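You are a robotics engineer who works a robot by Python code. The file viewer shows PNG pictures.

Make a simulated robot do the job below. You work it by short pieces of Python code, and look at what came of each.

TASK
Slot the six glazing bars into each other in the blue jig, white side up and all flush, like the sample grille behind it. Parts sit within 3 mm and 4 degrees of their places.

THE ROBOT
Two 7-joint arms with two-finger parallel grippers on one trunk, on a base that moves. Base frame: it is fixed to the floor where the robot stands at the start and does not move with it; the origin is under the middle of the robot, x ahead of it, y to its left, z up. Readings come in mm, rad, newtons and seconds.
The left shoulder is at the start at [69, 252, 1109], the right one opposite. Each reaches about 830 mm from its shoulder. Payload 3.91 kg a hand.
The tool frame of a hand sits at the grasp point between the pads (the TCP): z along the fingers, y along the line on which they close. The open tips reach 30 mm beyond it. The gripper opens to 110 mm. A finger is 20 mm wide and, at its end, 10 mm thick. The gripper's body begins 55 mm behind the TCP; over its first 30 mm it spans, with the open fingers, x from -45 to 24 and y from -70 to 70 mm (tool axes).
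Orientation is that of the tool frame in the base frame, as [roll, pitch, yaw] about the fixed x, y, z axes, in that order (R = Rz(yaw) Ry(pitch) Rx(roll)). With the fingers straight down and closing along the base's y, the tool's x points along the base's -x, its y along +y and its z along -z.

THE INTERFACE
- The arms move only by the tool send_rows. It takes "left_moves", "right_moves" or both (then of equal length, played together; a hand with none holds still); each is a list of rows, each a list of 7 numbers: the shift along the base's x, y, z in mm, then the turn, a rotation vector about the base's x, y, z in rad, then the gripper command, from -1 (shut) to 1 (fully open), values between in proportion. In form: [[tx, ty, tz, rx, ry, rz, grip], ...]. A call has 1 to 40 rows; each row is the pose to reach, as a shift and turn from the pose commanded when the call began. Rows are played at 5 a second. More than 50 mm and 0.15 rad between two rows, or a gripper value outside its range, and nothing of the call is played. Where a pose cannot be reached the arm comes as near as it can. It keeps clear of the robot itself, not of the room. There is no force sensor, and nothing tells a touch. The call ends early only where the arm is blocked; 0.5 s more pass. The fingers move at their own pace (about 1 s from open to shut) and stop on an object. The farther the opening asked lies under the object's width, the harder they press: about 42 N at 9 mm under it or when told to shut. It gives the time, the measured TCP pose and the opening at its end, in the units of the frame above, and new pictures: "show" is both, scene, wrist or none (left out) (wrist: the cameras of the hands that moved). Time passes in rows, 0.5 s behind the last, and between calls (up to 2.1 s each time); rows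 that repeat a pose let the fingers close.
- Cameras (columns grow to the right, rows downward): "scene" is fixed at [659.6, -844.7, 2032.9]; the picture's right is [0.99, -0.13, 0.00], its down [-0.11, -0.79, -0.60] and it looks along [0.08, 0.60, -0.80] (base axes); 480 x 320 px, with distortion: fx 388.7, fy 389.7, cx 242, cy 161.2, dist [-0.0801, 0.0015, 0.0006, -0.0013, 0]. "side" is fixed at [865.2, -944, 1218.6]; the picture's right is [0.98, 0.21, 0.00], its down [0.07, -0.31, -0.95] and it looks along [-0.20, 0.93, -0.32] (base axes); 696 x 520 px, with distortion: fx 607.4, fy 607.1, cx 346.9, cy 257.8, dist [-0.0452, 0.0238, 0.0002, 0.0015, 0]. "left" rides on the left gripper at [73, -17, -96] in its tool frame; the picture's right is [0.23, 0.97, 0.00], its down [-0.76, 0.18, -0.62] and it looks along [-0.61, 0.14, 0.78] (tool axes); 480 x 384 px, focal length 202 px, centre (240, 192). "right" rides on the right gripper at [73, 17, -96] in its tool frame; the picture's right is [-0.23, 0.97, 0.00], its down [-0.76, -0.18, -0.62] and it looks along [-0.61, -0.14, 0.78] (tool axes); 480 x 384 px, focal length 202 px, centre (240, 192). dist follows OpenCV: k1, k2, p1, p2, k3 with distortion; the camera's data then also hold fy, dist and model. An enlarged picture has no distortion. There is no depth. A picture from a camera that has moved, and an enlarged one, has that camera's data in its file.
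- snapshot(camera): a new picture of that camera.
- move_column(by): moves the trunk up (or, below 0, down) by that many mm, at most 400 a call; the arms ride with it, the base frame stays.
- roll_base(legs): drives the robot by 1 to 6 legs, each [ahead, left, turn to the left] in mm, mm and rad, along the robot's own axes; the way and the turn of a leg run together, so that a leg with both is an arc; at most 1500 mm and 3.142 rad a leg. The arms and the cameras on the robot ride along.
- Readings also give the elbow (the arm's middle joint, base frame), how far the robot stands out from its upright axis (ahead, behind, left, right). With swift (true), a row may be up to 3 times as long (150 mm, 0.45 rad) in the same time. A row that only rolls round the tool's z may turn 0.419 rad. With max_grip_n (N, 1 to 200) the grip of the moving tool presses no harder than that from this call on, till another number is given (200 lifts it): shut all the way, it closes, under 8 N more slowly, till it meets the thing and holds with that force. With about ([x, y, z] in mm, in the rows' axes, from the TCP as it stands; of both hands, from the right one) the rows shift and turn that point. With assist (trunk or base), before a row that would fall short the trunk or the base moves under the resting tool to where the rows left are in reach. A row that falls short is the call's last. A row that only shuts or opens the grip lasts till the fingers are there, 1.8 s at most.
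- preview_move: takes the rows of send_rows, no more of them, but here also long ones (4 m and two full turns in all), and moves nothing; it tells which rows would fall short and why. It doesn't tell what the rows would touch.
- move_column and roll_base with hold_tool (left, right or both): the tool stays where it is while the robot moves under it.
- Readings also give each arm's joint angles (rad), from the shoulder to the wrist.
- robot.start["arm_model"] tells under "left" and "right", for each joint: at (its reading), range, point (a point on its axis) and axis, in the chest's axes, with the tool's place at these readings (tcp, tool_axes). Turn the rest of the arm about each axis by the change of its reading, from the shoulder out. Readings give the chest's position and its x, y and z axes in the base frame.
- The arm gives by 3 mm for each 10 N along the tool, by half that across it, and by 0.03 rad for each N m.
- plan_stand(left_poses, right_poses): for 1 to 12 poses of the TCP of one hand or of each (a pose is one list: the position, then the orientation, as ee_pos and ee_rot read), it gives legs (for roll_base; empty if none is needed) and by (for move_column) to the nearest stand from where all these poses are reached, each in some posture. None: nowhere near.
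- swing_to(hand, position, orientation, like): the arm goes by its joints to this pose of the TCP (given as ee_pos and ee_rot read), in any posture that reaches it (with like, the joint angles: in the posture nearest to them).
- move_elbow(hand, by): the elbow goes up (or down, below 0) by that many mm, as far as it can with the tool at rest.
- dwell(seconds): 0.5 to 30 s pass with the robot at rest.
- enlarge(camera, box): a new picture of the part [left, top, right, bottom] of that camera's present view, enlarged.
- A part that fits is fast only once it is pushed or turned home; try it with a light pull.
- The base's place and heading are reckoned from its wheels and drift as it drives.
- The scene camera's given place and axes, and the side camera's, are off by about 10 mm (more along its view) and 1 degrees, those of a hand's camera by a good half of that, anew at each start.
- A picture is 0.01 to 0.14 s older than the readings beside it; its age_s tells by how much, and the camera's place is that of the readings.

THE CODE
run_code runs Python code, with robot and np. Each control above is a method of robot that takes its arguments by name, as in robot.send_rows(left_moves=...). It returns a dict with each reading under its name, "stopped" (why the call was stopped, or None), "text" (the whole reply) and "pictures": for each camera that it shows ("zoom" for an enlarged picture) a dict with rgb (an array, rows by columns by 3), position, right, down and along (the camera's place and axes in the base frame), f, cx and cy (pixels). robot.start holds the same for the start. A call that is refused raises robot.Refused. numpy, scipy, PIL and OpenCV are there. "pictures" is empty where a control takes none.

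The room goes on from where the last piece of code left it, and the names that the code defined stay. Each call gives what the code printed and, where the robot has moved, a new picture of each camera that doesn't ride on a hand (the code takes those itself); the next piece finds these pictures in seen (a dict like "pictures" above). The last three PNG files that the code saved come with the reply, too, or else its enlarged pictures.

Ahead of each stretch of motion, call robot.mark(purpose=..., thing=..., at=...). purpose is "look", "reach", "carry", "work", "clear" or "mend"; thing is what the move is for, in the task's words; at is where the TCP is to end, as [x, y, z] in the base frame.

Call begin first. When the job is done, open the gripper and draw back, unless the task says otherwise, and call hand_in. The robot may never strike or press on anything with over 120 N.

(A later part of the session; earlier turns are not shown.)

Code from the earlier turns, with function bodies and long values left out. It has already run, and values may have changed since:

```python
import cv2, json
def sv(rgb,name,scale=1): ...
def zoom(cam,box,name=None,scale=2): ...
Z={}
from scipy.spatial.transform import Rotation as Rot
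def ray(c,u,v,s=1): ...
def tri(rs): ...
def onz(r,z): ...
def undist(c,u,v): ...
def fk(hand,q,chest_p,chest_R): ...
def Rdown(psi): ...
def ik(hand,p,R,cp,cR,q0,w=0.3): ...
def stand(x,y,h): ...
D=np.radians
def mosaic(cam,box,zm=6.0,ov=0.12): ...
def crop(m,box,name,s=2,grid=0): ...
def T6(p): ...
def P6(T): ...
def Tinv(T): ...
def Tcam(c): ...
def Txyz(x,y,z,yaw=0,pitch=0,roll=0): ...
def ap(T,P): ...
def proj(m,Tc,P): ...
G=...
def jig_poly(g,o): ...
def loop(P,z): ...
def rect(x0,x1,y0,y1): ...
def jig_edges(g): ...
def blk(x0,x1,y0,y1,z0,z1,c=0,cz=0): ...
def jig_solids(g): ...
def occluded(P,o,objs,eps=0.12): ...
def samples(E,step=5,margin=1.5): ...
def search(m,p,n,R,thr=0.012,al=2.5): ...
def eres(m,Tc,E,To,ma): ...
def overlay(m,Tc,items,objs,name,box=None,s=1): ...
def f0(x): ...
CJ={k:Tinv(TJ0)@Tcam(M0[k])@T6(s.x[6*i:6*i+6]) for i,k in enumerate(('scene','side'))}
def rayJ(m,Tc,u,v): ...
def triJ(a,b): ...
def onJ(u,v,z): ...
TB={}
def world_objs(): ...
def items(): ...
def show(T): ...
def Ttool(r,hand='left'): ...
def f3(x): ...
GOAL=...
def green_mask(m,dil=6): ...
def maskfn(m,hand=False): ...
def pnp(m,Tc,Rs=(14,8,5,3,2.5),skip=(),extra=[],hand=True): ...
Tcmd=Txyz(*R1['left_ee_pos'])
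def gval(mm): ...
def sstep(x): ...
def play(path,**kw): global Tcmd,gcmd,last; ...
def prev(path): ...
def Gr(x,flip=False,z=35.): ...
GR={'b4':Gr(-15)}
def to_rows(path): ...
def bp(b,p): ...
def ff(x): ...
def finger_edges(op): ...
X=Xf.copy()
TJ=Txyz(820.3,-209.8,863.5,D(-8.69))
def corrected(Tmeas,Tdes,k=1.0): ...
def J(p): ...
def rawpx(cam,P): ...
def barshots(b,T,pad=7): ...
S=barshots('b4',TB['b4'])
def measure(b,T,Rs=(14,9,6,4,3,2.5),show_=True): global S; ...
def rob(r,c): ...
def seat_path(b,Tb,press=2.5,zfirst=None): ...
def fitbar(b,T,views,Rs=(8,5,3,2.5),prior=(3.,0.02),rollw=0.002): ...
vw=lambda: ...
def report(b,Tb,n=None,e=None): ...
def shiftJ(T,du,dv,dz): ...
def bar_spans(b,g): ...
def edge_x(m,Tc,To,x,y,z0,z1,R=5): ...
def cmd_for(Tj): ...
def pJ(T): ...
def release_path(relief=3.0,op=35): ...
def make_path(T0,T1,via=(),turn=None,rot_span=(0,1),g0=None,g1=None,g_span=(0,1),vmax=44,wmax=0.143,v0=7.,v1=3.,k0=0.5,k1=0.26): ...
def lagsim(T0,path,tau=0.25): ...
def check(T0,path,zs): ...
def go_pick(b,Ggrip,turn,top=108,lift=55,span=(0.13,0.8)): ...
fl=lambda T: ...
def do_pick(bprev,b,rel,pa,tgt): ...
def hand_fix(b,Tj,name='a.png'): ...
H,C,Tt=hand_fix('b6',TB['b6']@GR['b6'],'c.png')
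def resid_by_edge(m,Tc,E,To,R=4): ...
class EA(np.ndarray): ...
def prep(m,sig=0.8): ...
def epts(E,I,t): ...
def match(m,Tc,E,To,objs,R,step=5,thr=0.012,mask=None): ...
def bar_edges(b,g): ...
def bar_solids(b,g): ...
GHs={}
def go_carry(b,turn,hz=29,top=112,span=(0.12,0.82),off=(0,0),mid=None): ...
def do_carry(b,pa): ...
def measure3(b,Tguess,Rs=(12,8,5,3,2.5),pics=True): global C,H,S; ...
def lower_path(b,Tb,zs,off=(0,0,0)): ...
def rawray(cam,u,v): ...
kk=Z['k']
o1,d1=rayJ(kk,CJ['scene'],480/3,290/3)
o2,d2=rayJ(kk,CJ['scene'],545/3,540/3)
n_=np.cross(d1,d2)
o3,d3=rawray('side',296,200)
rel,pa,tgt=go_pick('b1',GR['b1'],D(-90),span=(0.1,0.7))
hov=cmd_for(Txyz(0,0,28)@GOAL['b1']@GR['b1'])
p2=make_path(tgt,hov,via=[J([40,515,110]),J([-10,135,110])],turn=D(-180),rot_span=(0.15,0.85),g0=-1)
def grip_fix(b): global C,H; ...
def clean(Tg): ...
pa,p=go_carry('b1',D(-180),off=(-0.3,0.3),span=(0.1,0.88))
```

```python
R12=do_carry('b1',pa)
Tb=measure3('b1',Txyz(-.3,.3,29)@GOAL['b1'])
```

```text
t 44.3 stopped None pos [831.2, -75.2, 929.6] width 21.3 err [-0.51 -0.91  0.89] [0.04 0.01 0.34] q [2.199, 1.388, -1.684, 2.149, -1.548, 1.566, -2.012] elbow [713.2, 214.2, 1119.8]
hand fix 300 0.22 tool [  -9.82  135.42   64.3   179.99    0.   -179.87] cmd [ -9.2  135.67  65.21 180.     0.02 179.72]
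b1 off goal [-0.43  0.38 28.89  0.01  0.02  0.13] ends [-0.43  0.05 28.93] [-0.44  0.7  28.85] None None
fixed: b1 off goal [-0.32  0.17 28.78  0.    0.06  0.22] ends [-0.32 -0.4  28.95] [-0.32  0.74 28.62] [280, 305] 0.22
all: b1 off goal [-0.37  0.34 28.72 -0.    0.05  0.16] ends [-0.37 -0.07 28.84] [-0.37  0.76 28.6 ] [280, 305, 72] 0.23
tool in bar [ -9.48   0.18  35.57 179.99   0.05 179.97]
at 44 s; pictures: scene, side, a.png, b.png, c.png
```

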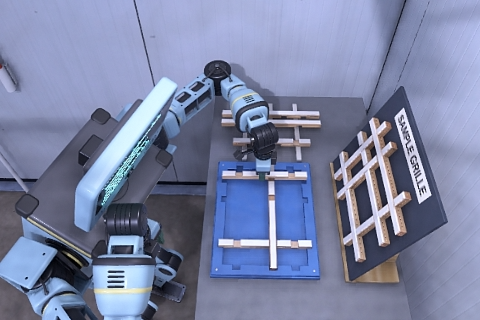

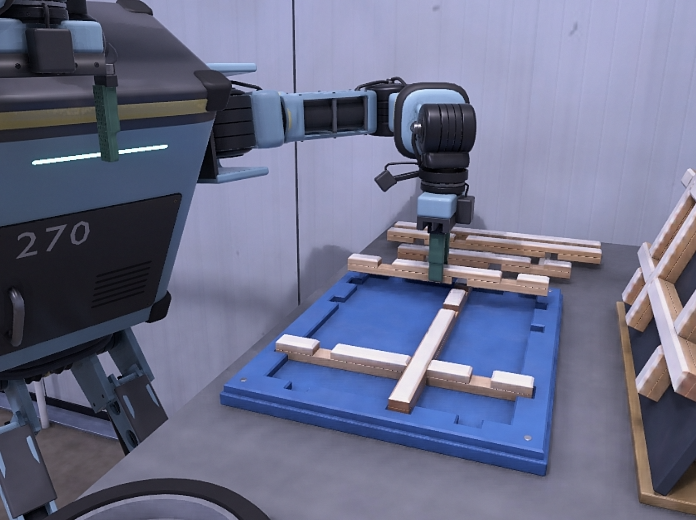

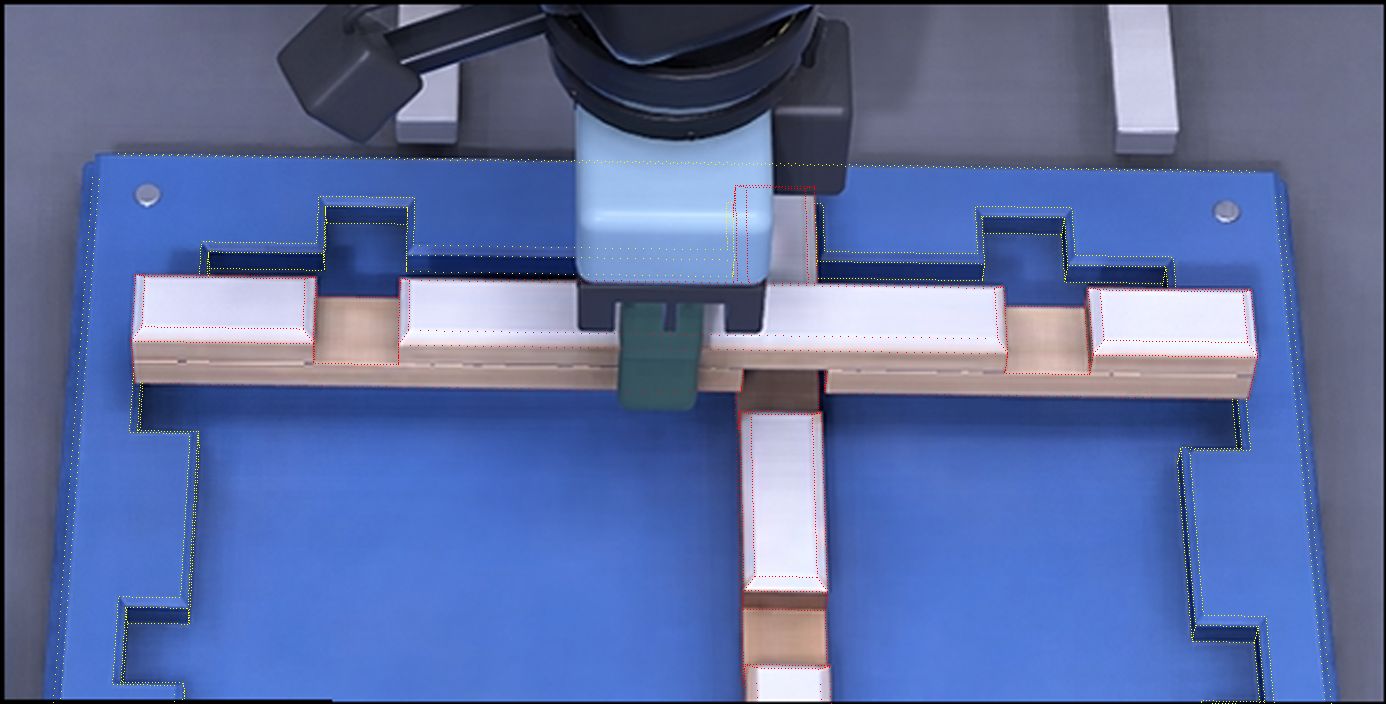

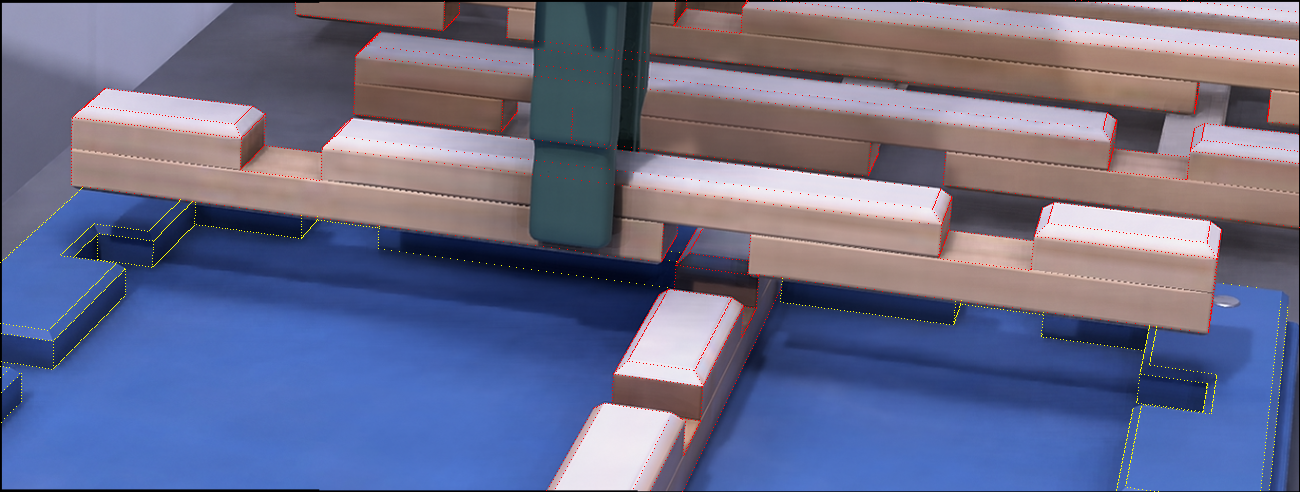

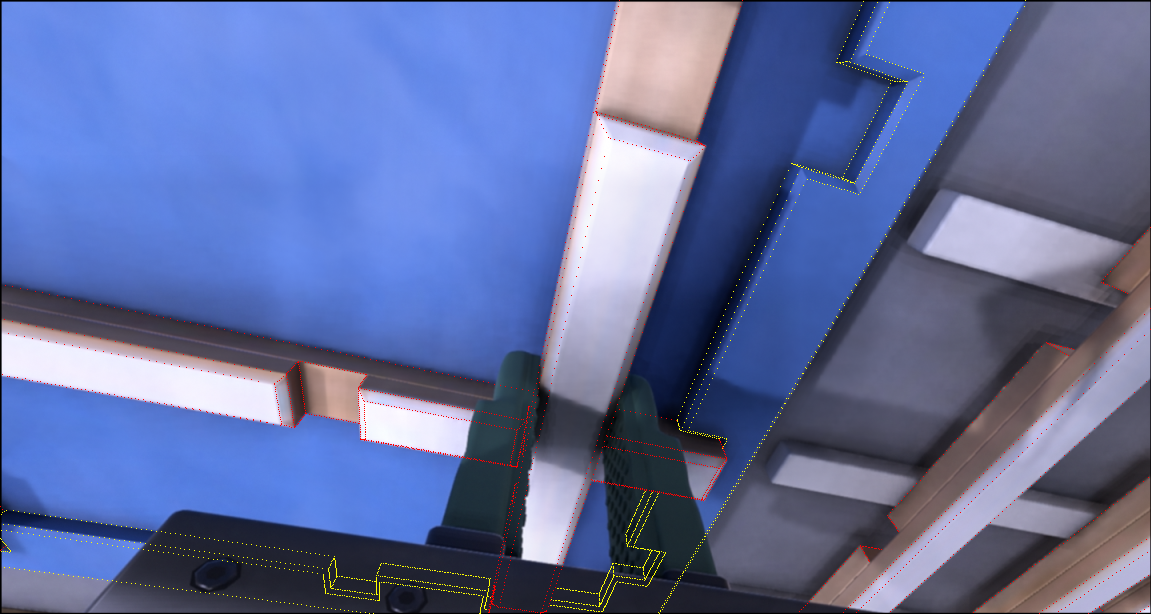

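```python
pa=lower_path('b1',Tb,[26,21.5,17,13,10,7,4,1,-1.5,-3.5],off=(-0.3,0.25,0))
R13=play(pa)
def seated(b,guess=None):
    Tb=measure3(b,guess if guess is not None else Txyz(0,0,max(0,(Ttool(last)[2,3]-Tcmd[2,3]-3.5)))@GOAL[b],pics=False)
    overlay(S['side'],CJ['side'],items(),world_objs(),'b.png',None,min(1,1300/S['side']['rgb'].shape[1],1000/S['side']['rgb'].shape[0]));return Tb
Tb=seated('b1')
```

```text
t 46.5 stopped None pos [831.1, -74.7, 900.8] width 21.3 err [-0.64 -0.33  4.32] [-0.04 -0.05  0.16] q [2.203, 1.382, -1.782, 2.143, -1.599, 1.485, -2.019] elbow [716.6, 210.7, 1119.7]
hand fix 271 0.29 tool [ -9.34 135.47  35.45 179.96   0.15 179.7 ] cmd [ -9.15 135.6   32.98 180.     0.06 179.56]
b1 off goal [ 0.14  0.37  0.06  0.04 -0.13 -0.3 ] ends [ 0.14  1.16 -0.28] [ 0.14 -0.41  0.4 ] None None
fixed: b1 off goal [ 0.25  0.18  0.02 -0.   -0.   -0.18] ends [0.25 0.65 0.01] [ 0.25 -0.29  0.02] [250, 255] 0.22
all: b1 off goal [ 0.19  0.37 -0.06  0.01 -0.02 -0.22] ends [ 0.19  0.95 -0.1 ] [ 0.19 -0.2  -0.01] [250, 254, 69] 0.24
tool in bar [ -9.51   0.15  35.51 179.98   0.13 179.92]
at 47 s; pictures: scene, side, b.png
```

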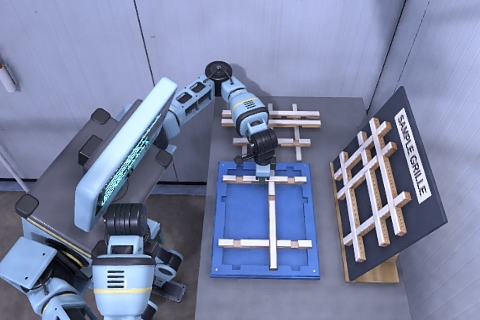

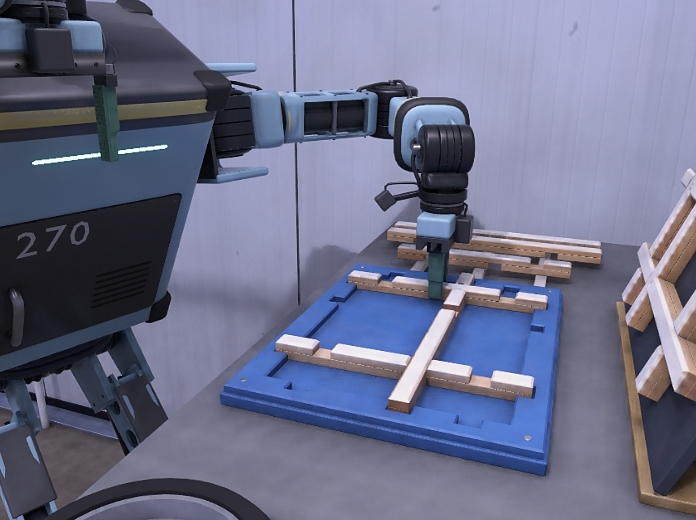

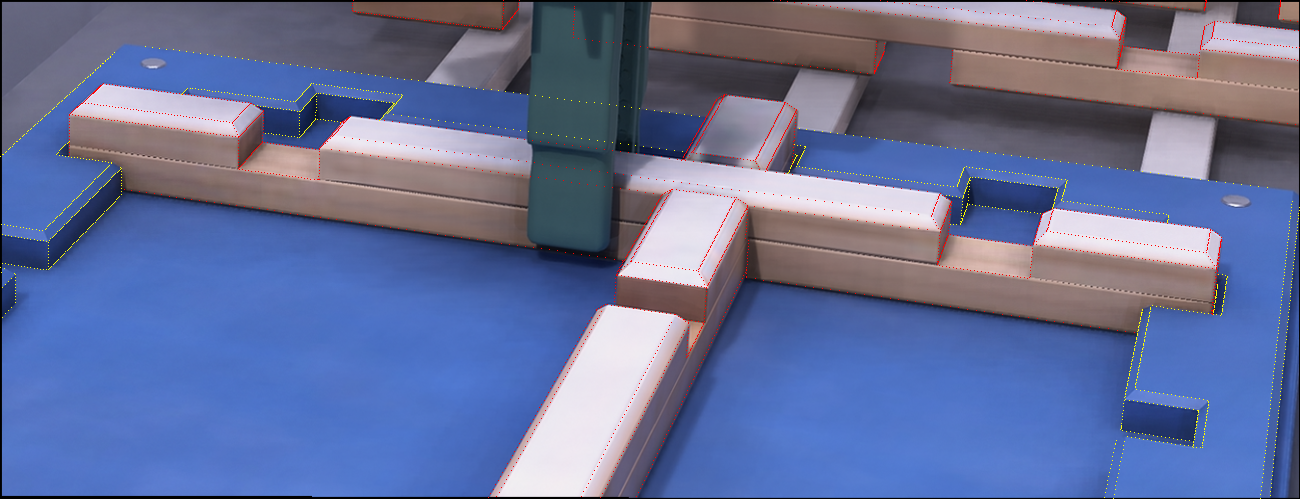

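```python
BIAS=np.array([0.9,0.2,1.3,-0.28])
GR['b3']=Gr(0,flip=True,z=36)
rel,pa,tgt=go_pick('b3',GR['b3'],D(180),span=(0.1,0.84))
for T,g in pa[::2]: print(show(Tinv(TJ)@T))
prev(rel+pa)
hov=cmd_for(Txyz(0,0,28)@GOAL['b3']@GR['b3'])
p2=make_path(tgt,hov,via=[J([30,415,110]),J([-90,0,110])],turn=D(-90),rot_span=(0.15,0.85),g0=-1)
prev(pa[1::2]+p2[1::2]+p2[-1:])
```

```text
rows 33 z 55 leaving [0.08 0.59 0.21] arriving [-0.13 -0.9  -0.17]
[ -9.14 135.66  44.85 180.     0.06 179.56]
[  -8.81  138.02   82.84  180.      0.06 -179.11]
[  -4.4   168.8   102.95  180.      0.07 -163.16]
[  -0.69  194.77  105.72 -180.      0.07 -147.11]
[   2.46  216.75  106.97 -179.99    0.07 -131.07]
[   5.33  236.84  107.61 -179.98    0.07 -115.03]
[   8.08  256.03  107.92 -179.97    0.07  -98.98]
[  10.78  274.93  108.   -179.97    0.06  -82.94]
[  13.52  294.07  107.94 -179.97    0.05  -66.89]
[  16.39  314.08  107.73 -179.97    0.03  -50.85]
[  19.51  335.9   107.29 -179.97    0.02  -34.8 ]
[  23.18  361.55  106.33 -179.98    0.01  -18.76]
[  28.51  398.84  102.77 -180.      0.     -3.04]
[ 30.7  414.14  75.86 180.    -0.    -0.29]
[ 30.85 415.19  54.76 180.    -0.    -0.29]
[ 30.88 415.4   42.07 180.    -0.    -0.29]
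[ 30.89 415.43  34.44 180.    -0.    -0.29]
35 every row is in reach
29 every row is in reach
at 47 s; pictures: scene, side
```

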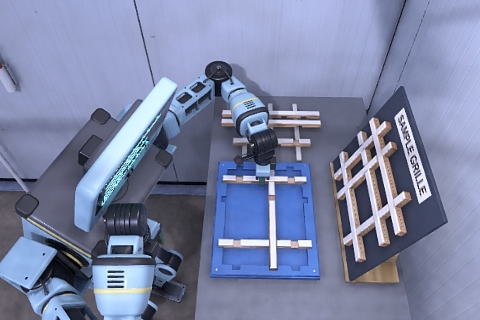

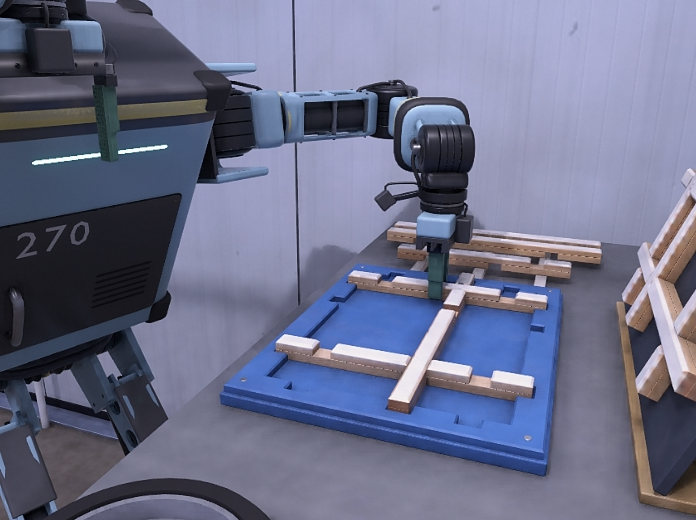

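```python
R14=do_pick('b1','b3',rel,pa,tgt)
grip_fix('b3')
for b in ('b4','b6','b1'): measure(b,TB[b],Rs=(6,4,3,2.5),show_=False)
```

```text
t 47.2 stopped None pos [831.3, -73.3, 899.2] width 35.3 err [-0.44  1.07 -0.28] [-0.04 -0.05  0.16] q [2.201, 1.386, -1.782, 2.145, -1.6, 1.484, -2.019] elbow [712.6, 212.3, 1119.7]
t 54.7 stopped None pos [911.1, 196.3, 898.9] width 21.6 err [-2.5   0.1   0.96] [-0.08  0.07 -0.19] q [2.264, 1.754, -1.782, 1.6, -1.602, 1.546, 0.211] elbow [617.9, 276.0, 1098.0]
tool [  29.13  415.15   34.06 -180.      0.15   -0.45] 122 0.16 cmd [ 30.89 415.43  34.44 180.    -0.    -0.29] bar [ 30.   415.27  -2.43  -0.01   0.02 179.87] [59] 0.14 tool in bar [  0.86   0.11  36.48 179.99   0.17 179.68]
b4 off goal [-0.31  0.11 -0.01  0.    0.    0.17] ends [-0.31 -0.33 -0.01] [-0.31  0.54 -0.02] [304, 296] 0.2
b6 off goal [ 0.35  0.15 -0.11  0.03 -0.04 -0.07] ends [ 0.35  0.4  -0.24] [ 0.35 -0.11  0.01] [237, 225] 0.17
b1 off goal [ 0.25  0.17  0.04 -0.01 -0.01 -0.19] ends [0.25 0.68 0.02] [ 0.25 -0.33  0.05] [265, 259] 0.21
at 55 s; pictures: scene, side, c.png
```

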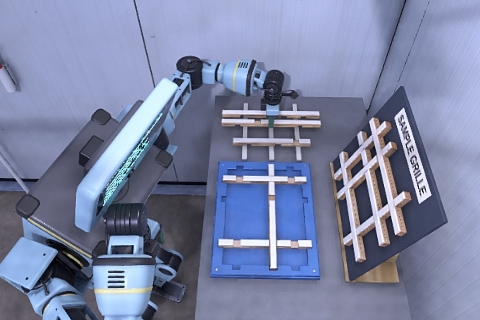

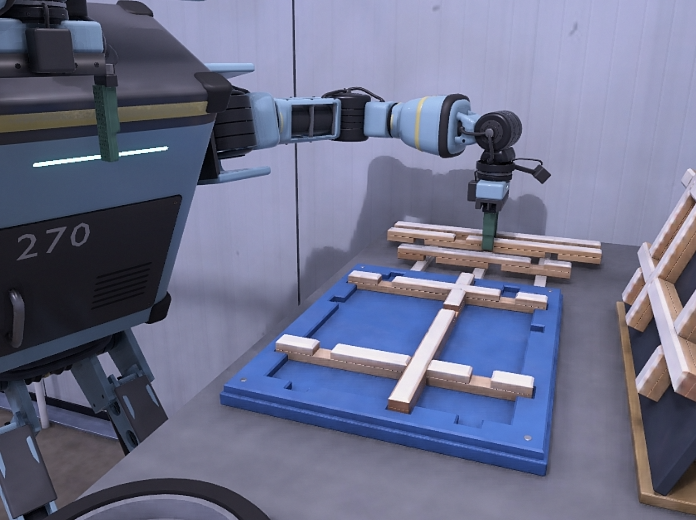

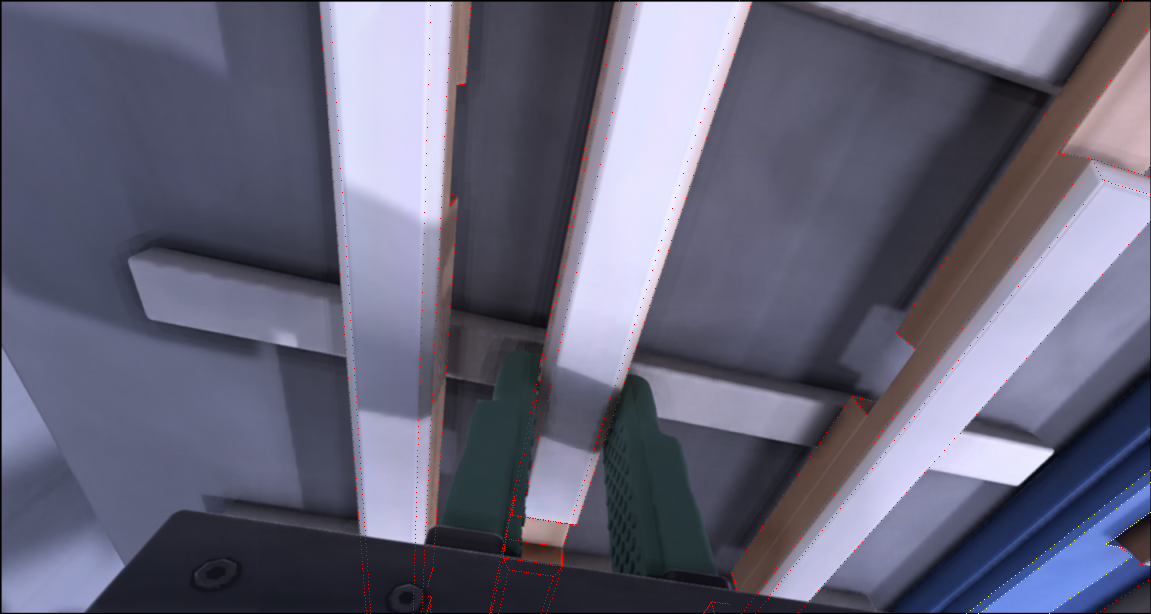

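```python
GHs['b3']=clean(GHs['b3']);print(show(GHs['b3']))
BIAS=np.array([0.5,0.3,0.8,-0.3])
pa,p=go_carry('b3',D(-90),off=(0,0.15),span=(0.1,0.82))
assert 'every row is in reach' in p['text']
R15=do_carry('b3',pa)
Tb=measure3('b3',Txyz(0,.15,29)@GOAL['b3'])
```

```text
[  0.86   0.15  36.48 180.     0.17 180.  ]
rows 24 z 62 leaving [-0.28 -0.95 -0.02] arriving None
rows 24 z 70 leaving [-1.01 -3.47 -0.36] arriving [0.09 0.3  0.  ]
[ 31.84 415.54   6.99 179.71] [-168.09  416.53    6.39] [231.77 414.54   7.59]
[ 31.33 413.78  46.13 179.71] [-168.6   414.78   45.53] [231.26 412.79  46.73]
[ 12.92 350.34  72.12 168.2 ] [-182.78  391.24   71.53] [208.63 309.44  72.7 ]
[ -3.73 293.07  74.6  151.96] [-180.19  387.07   74.08] [172.73 199.07  75.11]
[-18.03 244.17  75.38 135.71] [-161.16  383.77   74.99] [125.1  104.57  75.78]
[-32.28 195.68  75.51 119.47] [-130.66  369.74   75.25] [66.09 21.62 75.76]
[-48.6  140.34  75.19 103.23] [-94.36 334.97  75.08] [ -2.83 -54.29  75.29]
[-68.98  70.99  73.74  90.59] [-71.04 270.92  73.73] [ -66.93 -128.93   73.75]
[-82.22  25.58  71.04  89.7 ] [-81.17 225.51  71.04] [ -83.27 -174.35   71.04]
[-88.69   3.35  59.91  89.7 ] [-87.65 203.28  59.91] [ -89.74 -196.59   59.91]
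[-89.42   0.85  43.26  89.7 ] [-88.37 200.78  43.26] [ -90.47 -199.08   43.26]
[-89.53   0.47  33.19  89.7 ] [-88.48 200.4   33.19] [ -90.58 -199.46   33.19]
24 every row is in reach
t 59.9 stopped None pos [732.7, -195.0, 930.5] width 21.6 err [ 0.85 -0.04  0.72] [ 0.01  0.03 -0.02] q [2.279, 1.009, -1.756, 2.334, -1.501, 1.491, 0.103] elbow [782.9, 109.3, 1144.2]
hand fix 197 0.2 tool [-89.92   0.96  65.85 179.92   0.26 -90.27] cmd [-89.68   1.31  66.28 180.     0.17 -90.3 ]
b3 off goal [ 0.16 -0.2  29.37  0.08 -0.09 -0.27] ends [ 0.16  0.74 29.04] [ 0.16 -1.15 29.69] None None
fixed: b3 off goal [-0.08 -0.28 29.24  0.05 -0.12 -0.05] ends [-0.08 -0.1  28.81] [-0.08 -0.46 29.67] [185, 199] 0.27
all: b3 off goal [ 0.18 -0.22 29.18  0.09 -0.15 -0.06] ends [ 0.18  0.01 28.66] [ 0.18 -0.44 29.69] [183, 197, 66] 0.29
tool in bar [   0.87    0.16   36.67 -179.99    0.12  179.79]
at 60 s; pictures: scene, side, a.png, b.png, c.png
```

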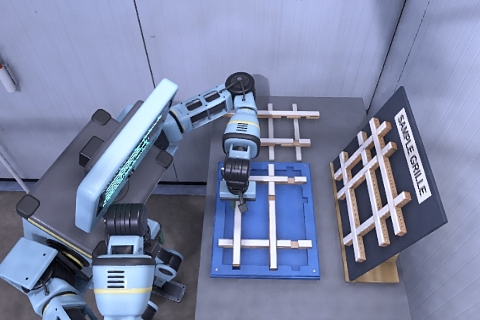

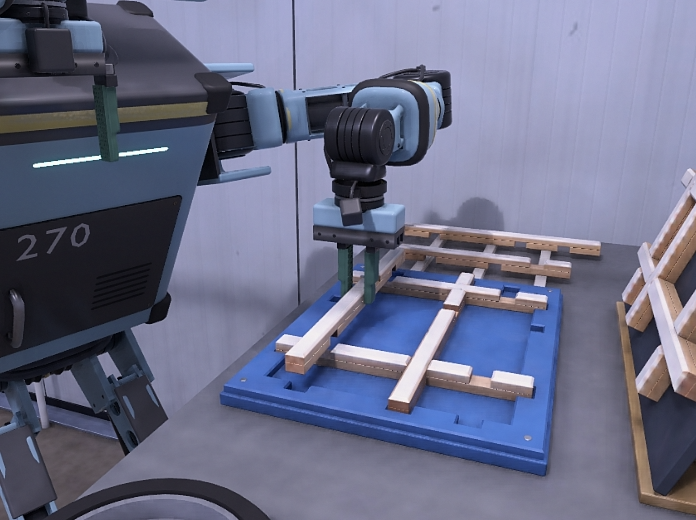

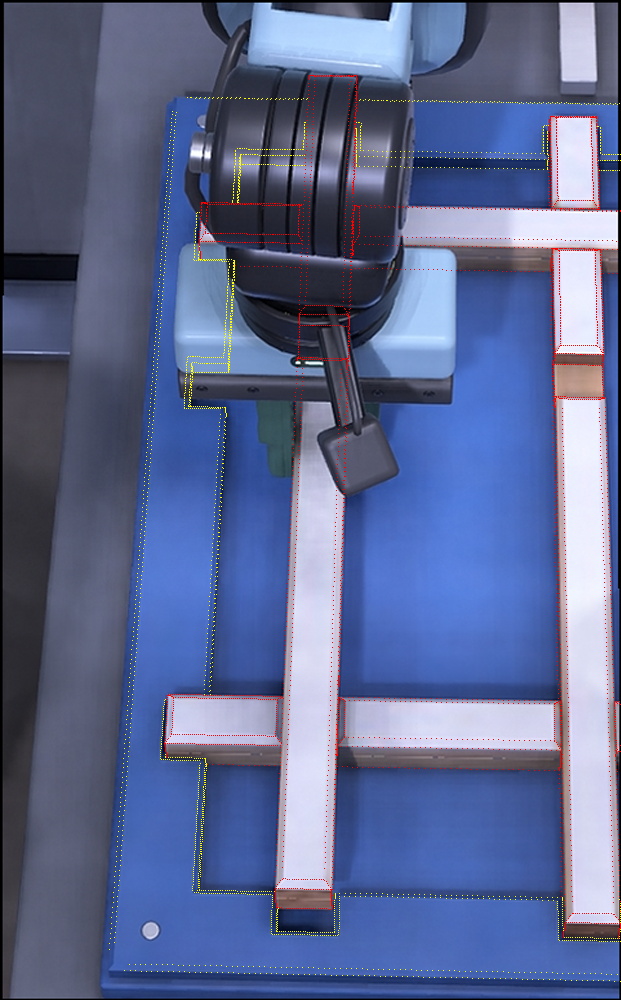

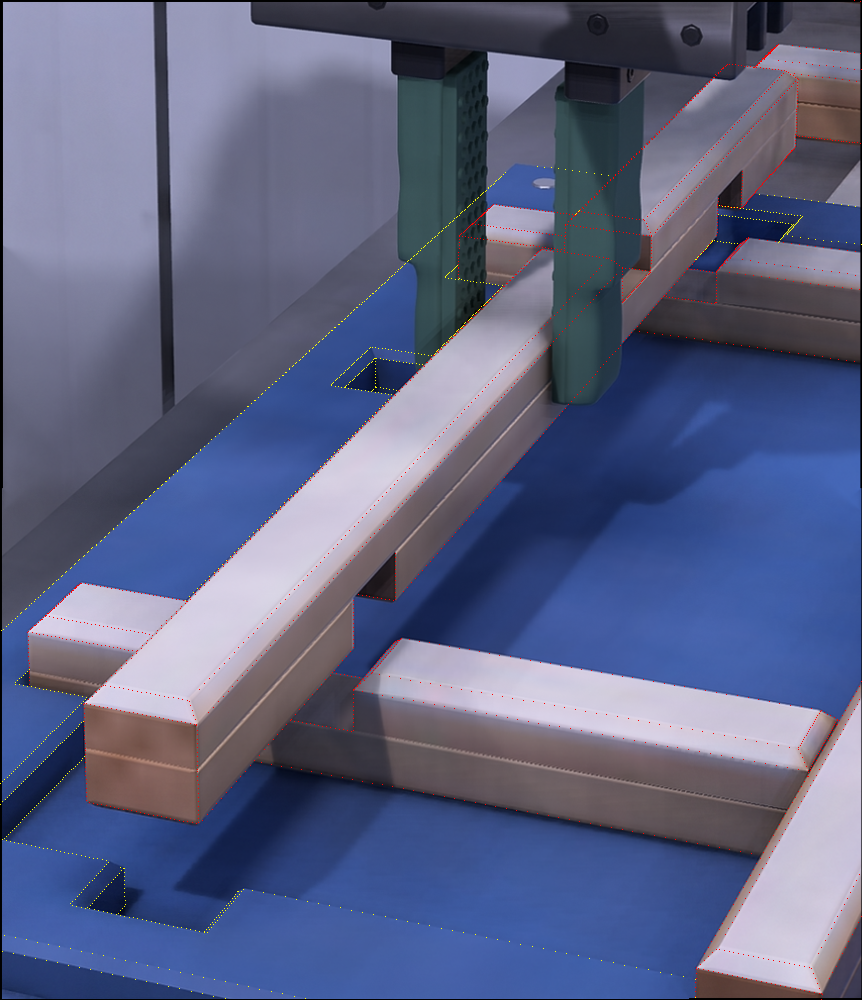

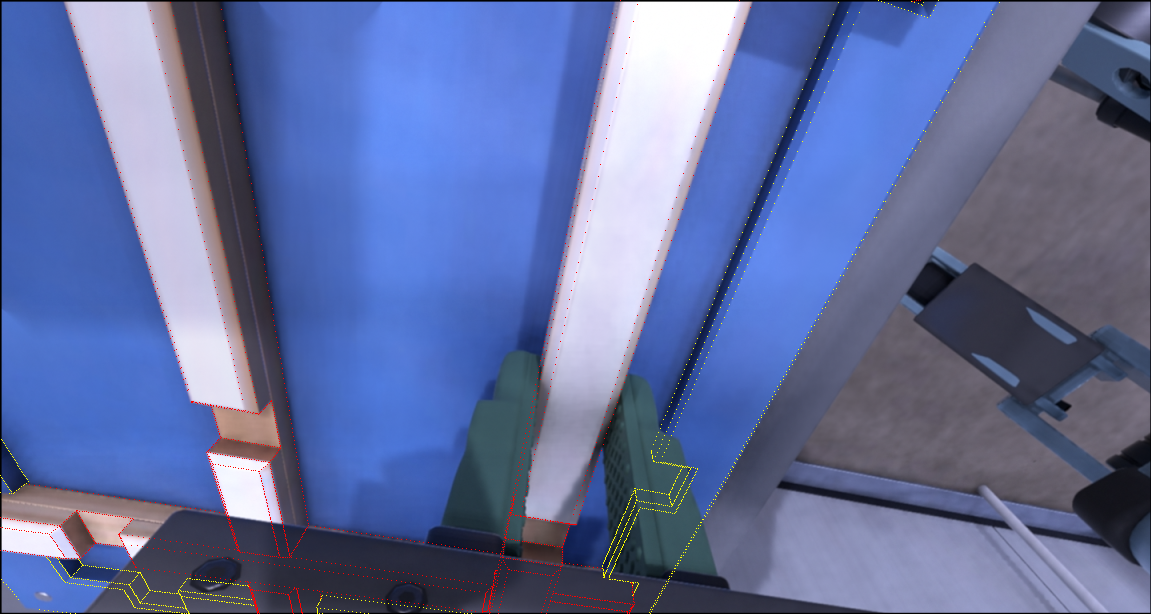

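```python
pa=lower_path('b3',Tb,[26,21.5,17,13,10,7,4,1,-1.5,-3.5],off=(0.18,-0.05,D(-0.06)))
R16=play(pa)
Tb=seated('b3')
```

```text
t 62.0 stopped None pos [732.0, -195.8, 901.9] width 21.6 err [ 0.36 -0.97  4.8 ] [ 0.11  0.11 -0.02] q [2.211, 1.004, -1.787, 2.332, -1.588, 1.449, 0.113] elbow [782.7, 106.4, 1128.6]
hand fix 134 0.21 tool [ -90.68    0.39   36.5  -179.96    0.15  -90.25] cmd [ -89.9     1.4    33.6  -179.91    0.03  -90.3 ]
b3 off goal [-0.48  0.48  0.02 -0.04  0.02 -0.25] ends [-0.48  1.34  0.1 ] [-0.48 -0.39 -0.06] None None
fixed: b3 off goal [-0.49  0.37 -0.05  0.05 -0.04 -0.03] ends [-0.49  0.48 -0.18] [-0.49  0.27  0.07] [158, 131] 0.28
all: b3 off goal [-0.25  0.54 -0.25  0.06 -0.03 -0.03] ends [-0.25  0.63 -0.35] [-0.25  0.45 -0.16] [162, 130, 68] 0.26
tool in bar [   0.66    0.15   36.76 -179.9     0.12  179.78]
at 62 s; pictures: scene, side, b.png
```

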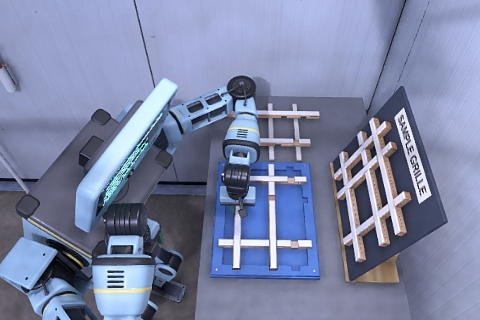

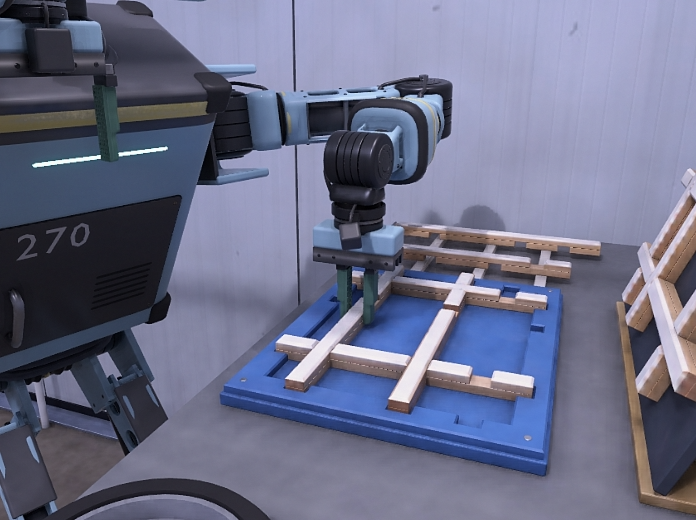

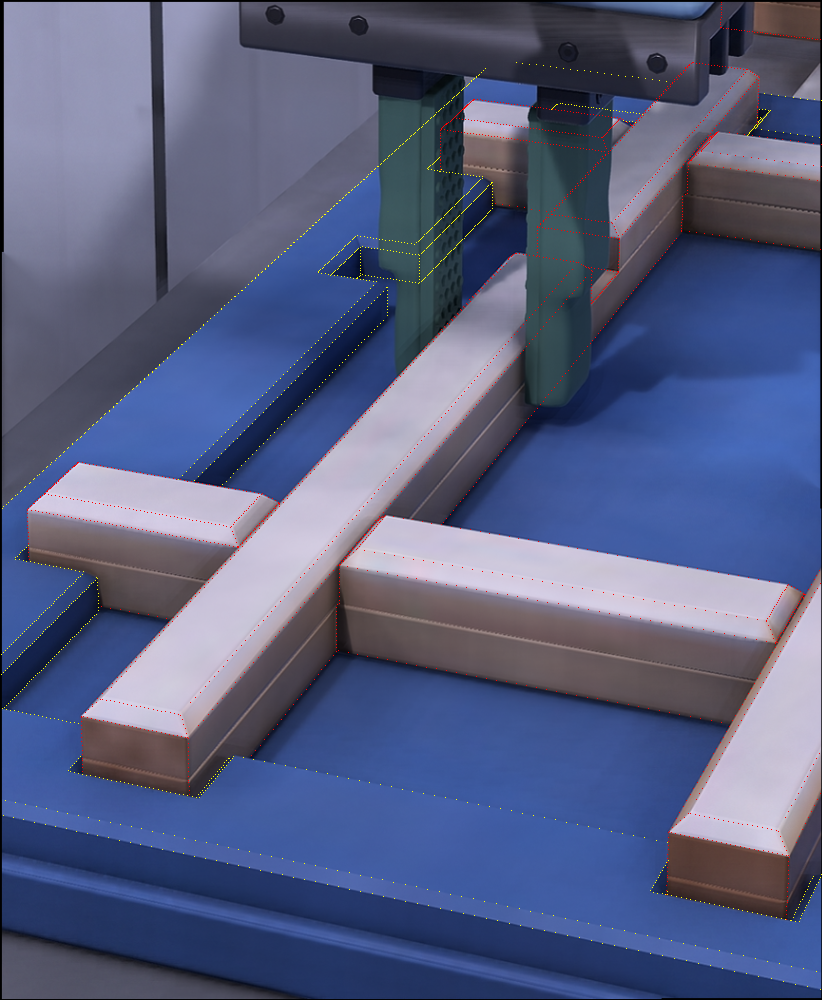

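```python
BIAS=np.array([0.9,0.2,1.0,-0.1])
GR['b5']=Gr(-12,z=36)
rel,pa,tgt=go_pick('b5',GR['b5'],D(90),span=(0.12,0.8))
for T,g in pa[::3]: print(show(Tinv(TJ)@T))
p=prev(rel+pa);assert 'every row is in reach' in p['text']
R17=do_pick('b3','b5',rel,pa,tgt)
grip_fix('b5')
for b in ('b4','b6','b1','b3'): measure(b,TB[b],Rs=(6,4,3,2.5),show_=False)
```

```text
rows 24 z 55 leaving [0.17 0.5  0.  ] arriving [-0.35 -1.   -0.06]
[ -89.88    1.45   45.38 -179.91    0.03  -90.3 ]
[ -80.35   28.96  101.7  -179.91    0.02  -86.29]
[ -54.57  103.38  107.35 -179.92    0.    -62.45]
[ -35.13  159.49  108.   -179.95   -0.01  -38.61]
[ -14.    220.46  107.43 -179.98    0.    -14.77]
[ 13.9  300.99 102.12 180.     0.02  -0.07]
[ 18.69 314.8   63.23 180.     0.02  -0.07]
[ 18.86 315.29  41.68 180.     0.02  -0.07]
26 every row is in reach
t 62.7 stopped None pos [729.7, -195.4, 901.4] width 34.5 err [-1.94 -0.57  1.3 ] [ 0.11  0.11 -0.02] q [2.21, 1.004, -1.789, 2.334, -1.592, 1.447, 0.115] elbow [782.7, 106.4, 1128.6]
t 68.3 stopped None pos [886.6, 99.3, 898.6] width 21.5 err [0.01 0.25 0.96] [-0.06  0.22  0.22] q [2.283, 1.7, -1.822, 1.871, -1.607, 1.536, 0.543] elbow [631.5, 271.1, 1101.9]
tool [  18.16  314.61   33.42 -179.99    0.17    0.13] 178 0.1 cmd [ 18.87 315.32  34.14 180.     0.02  -0.07] bar [ 30.14 314.78  -2.87   0.     0.01   0.03] [40] 0.09 tool in bar [ -11.99   -0.16   36.29 -179.99    0.16    0.1 ]
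b4 off goal [-0.2   0.01 -0.01 -0.01  0.    0.18] ends [-0.2  -0.46 -0.  ] [-0.2   0.48 -0.01] [276, 266] 0.2
b6 off goal [ 0.25  0.14 -0.11  0.03 -0.04 -0.08] ends [ 0.25  0.4  -0.23] [ 0.25 -0.13  0.02] [232, 226] 0.17
b1 off goal [ 0.01 -0.08  0.04 -0.01 -0.01  0.07] ends [ 0.01 -0.27  0.02] [0.01 0.12 0.06] [235, 226] 0.26
b3 off goal [-0.32  0.43 -0.15  0.1  -0.04 -0.04] ends [-0.32  0.58 -0.28] [-0.32  0.28 -0.01] [243, 191] 0.29
at 68 s; pictures: scene, side, c.png
```

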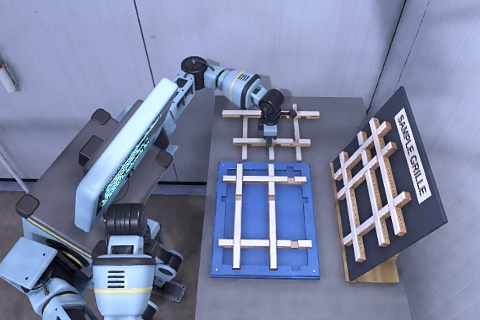

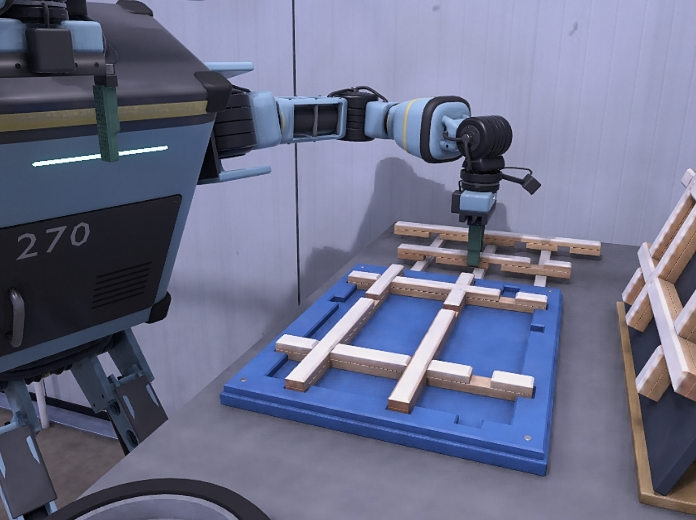

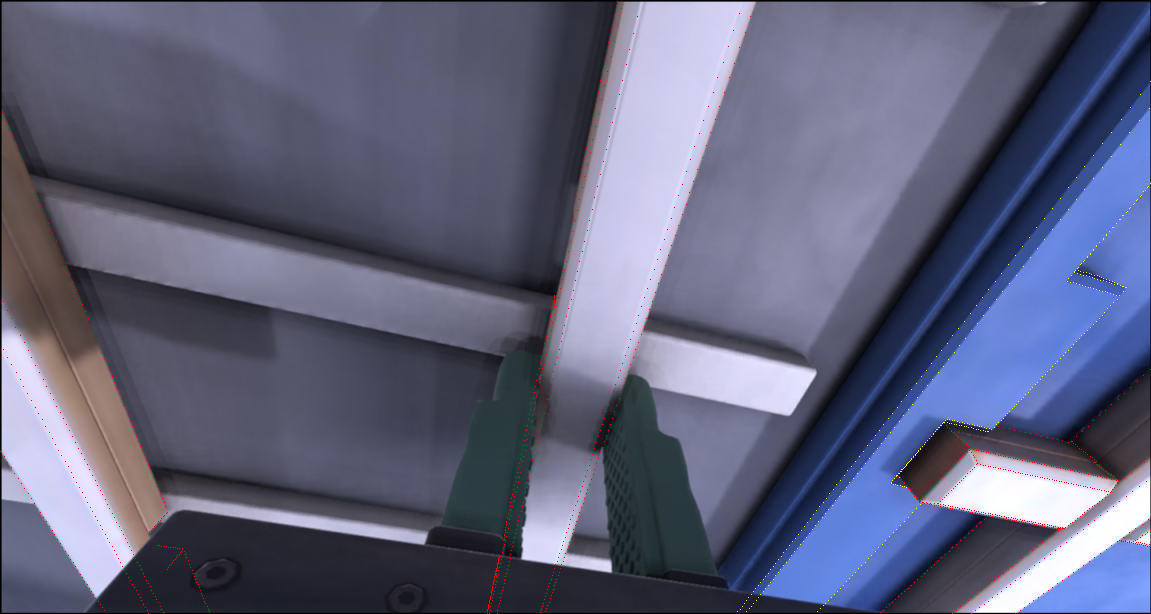

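```python
GHs['b5']=clean(GHs['b5']);print(show(GHs['b5']))
BIAS=np.array([0.6,0.4,0.8,-0.12])
pa,p=go_carry('b5',0,off=(-0.2,0.0),top=102)
assert 'every row is in reach' in p['text']
R18=do_carry('b5',pa)
Tb=measure3('b5',Txyz(-.2,0,29)@GOAL['b5'])
```

```text
[-11.99  -0.15  36.29 180.     0.16   0.  ]
rows 17 z 62 leaving [-0.14 -1.21 -0.  ] arriving None
rows 17 z 70 leaving [-0.57 -4.9  -0.  ] arriving [0.04 0.37 0.  ]
[ 30.94 315.41   6.7   -0.07] [180.9  315.22   7.06] [-119.02  315.6     6.33]
[ 30.72 313.53  44.33  -0.07] [180.68 313.34  44.69] [-119.24  313.72   43.96]
[ 22.53 243.8   64.9   -0.09] [172.49 243.57  65.15] [-127.43  244.03   64.64]
[ 12.74 160.56  65.66  -0.11] [162.7  160.28  65.75] [-137.22  160.84   65.57]
[  6.03 103.34  64.93  -0.12] [155.99 103.03  64.94] [-143.93  103.65   64.93]
[ 1.99 68.9  63.26 -0.12] [151.95  68.58  63.26] [-147.97   69.21   63.26]
[ 0.54 56.48 49.95 -0.12] [150.5   56.17  49.95] [-149.42   56.79   49.95]
[ 0.41 55.43 37.39 -0.12] [150.37  55.12  37.39] [-149.55   55.75   37.39]
[ 0.4  55.31 29.8  -0.12] [150.36  54.99  29.8 ] [-149.56   55.62   29.8 ]
17 every row is in reach
t 72.1 stopped None pos [816.6, -152.8, 929.8] width 21.4 err [-0.58  0.7   0.21] [-0.08  0.08  0.27] q [2.267, 1.155, -1.761, 2.126, -1.51, 1.517, 1.332] elbow [761.4, 150.9, 1132.2]
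hand fix 428 0.19 tool [-11.62  55.9   65.22 179.95   0.15   0.08] cmd [-11.59  55.18  66.09 180.     0.16  -0.12]
b5 off goal [ 0.37  1.1  28.93 -0.05 -0.01  0.08] ends [ 0.37  0.88 28.91] [ 0.37  1.32 28.96] None None
fixed: b5 off goal [ 0.18  0.98 28.88  0.01  0.04  0.04] ends [ 0.18  0.87 29.  ] [ 0.18  1.09 28.77] [227, 265] 0.22
all: b5 off goal [ 0.17  1.04 28.86  0.    0.04  0.03] ends [ 0.17  0.96 28.96] [ 0.17  1.12 28.76] [227, 265, 44] 0.21
tool in bar [-11.82  -0.06  36.36 179.94   0.11   0.05]
at 72 s; pictures: scene, side, a.png, b.png, c.png
```

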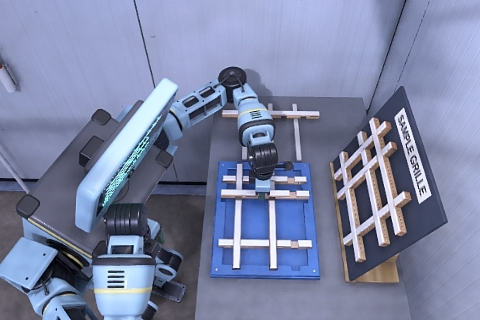

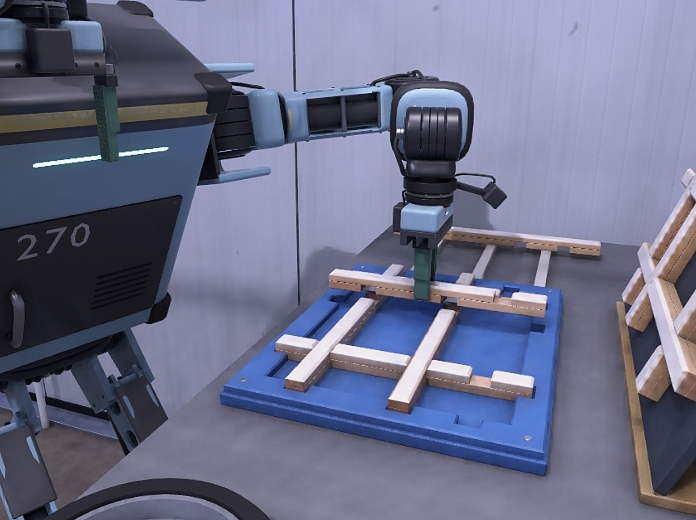

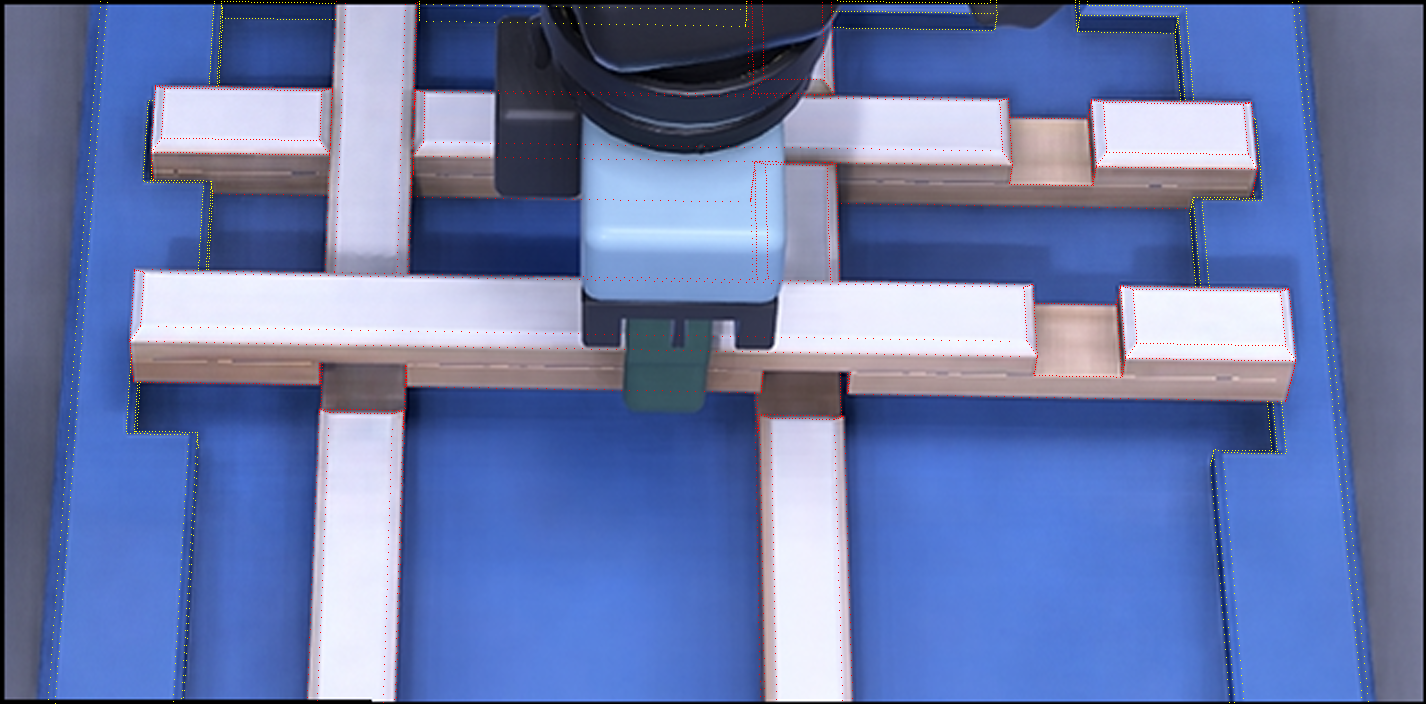

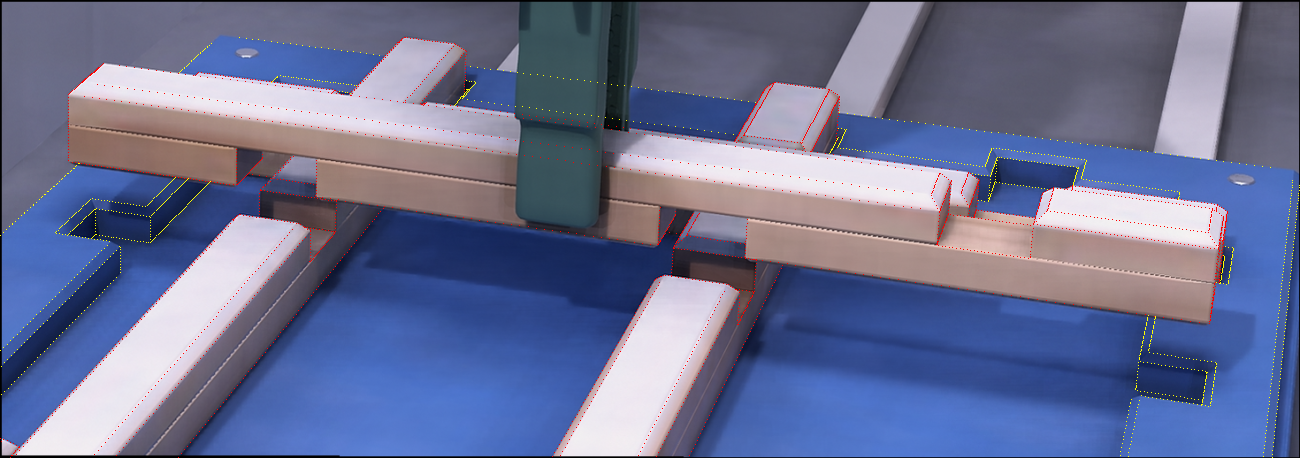

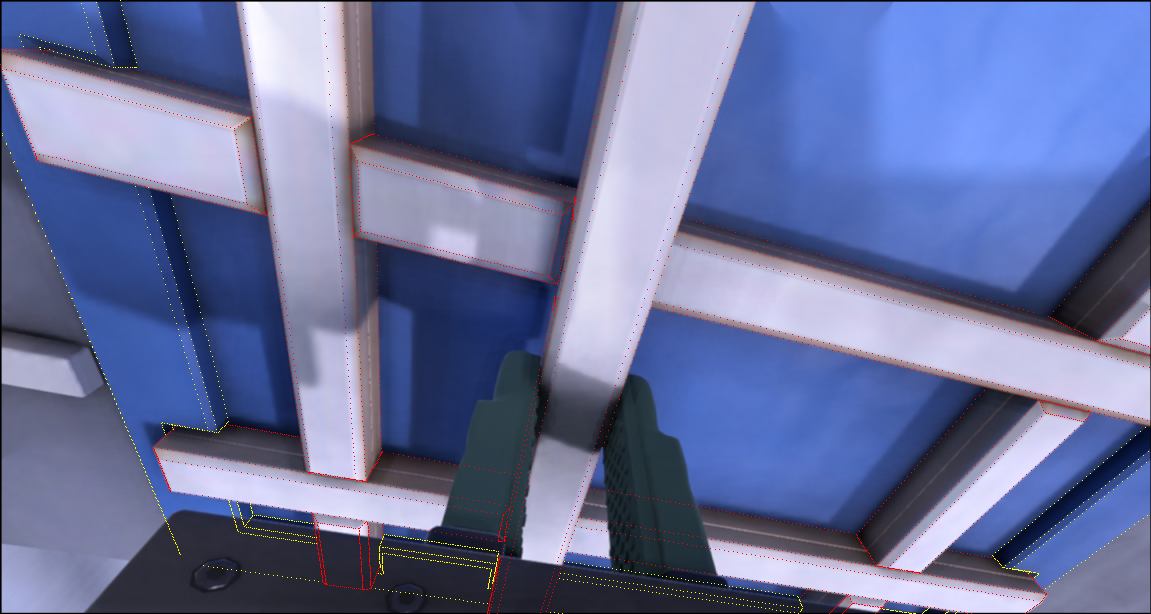

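```python
pa=lower_path('b5',Tb,[26.5,22,17,13,10,7,4,1,-1.5,-3.5],off=(-0.15,0.2,D(0.03)))
R19=play(pa)
Tb=seated('b5')
```

```text
t 74.2 stopped None pos [815.7, -153.0, 902.4] width 21.4 err [-1.01  1.27  5.17] [ 0.02 -0.12  0.21] q [2.229, 1.145, -1.813, 2.124, -1.571, 1.449, 1.34] elbow [762.5, 145.6, 1125.8]
hand fix 244 0.24 tool [-11.9   54.29  36.32 179.98   0.09  -0.02] cmd [-11.93  54.35  33.73 180.     0.12  -0.12]
b5 off goal [ 0.13 -0.51  0.04 -0.02 -0.07 -0.02] ends [ 0.13 -0.47 -0.14] [ 0.13 -0.56  0.22] None None
fixed: b5 off goal [-0.36 -0.7   0.04 -0.   -0.   -0.  ] ends [-0.36 -0.69  0.04] [-0.36 -0.71  0.04] [195, 197] 0.25
all: b5 off goal [-0.37 -0.58 -0.01 -0.02 -0.01 -0.03] ends [-0.37 -0.5  -0.04] [-0.37 -0.67  0.02] [195, 196, 34] 0.23
tool in bar [-11.52  -0.08  36.33 180.     0.1    0.02]
at 74 s; pictures: scene, side, b.png
```

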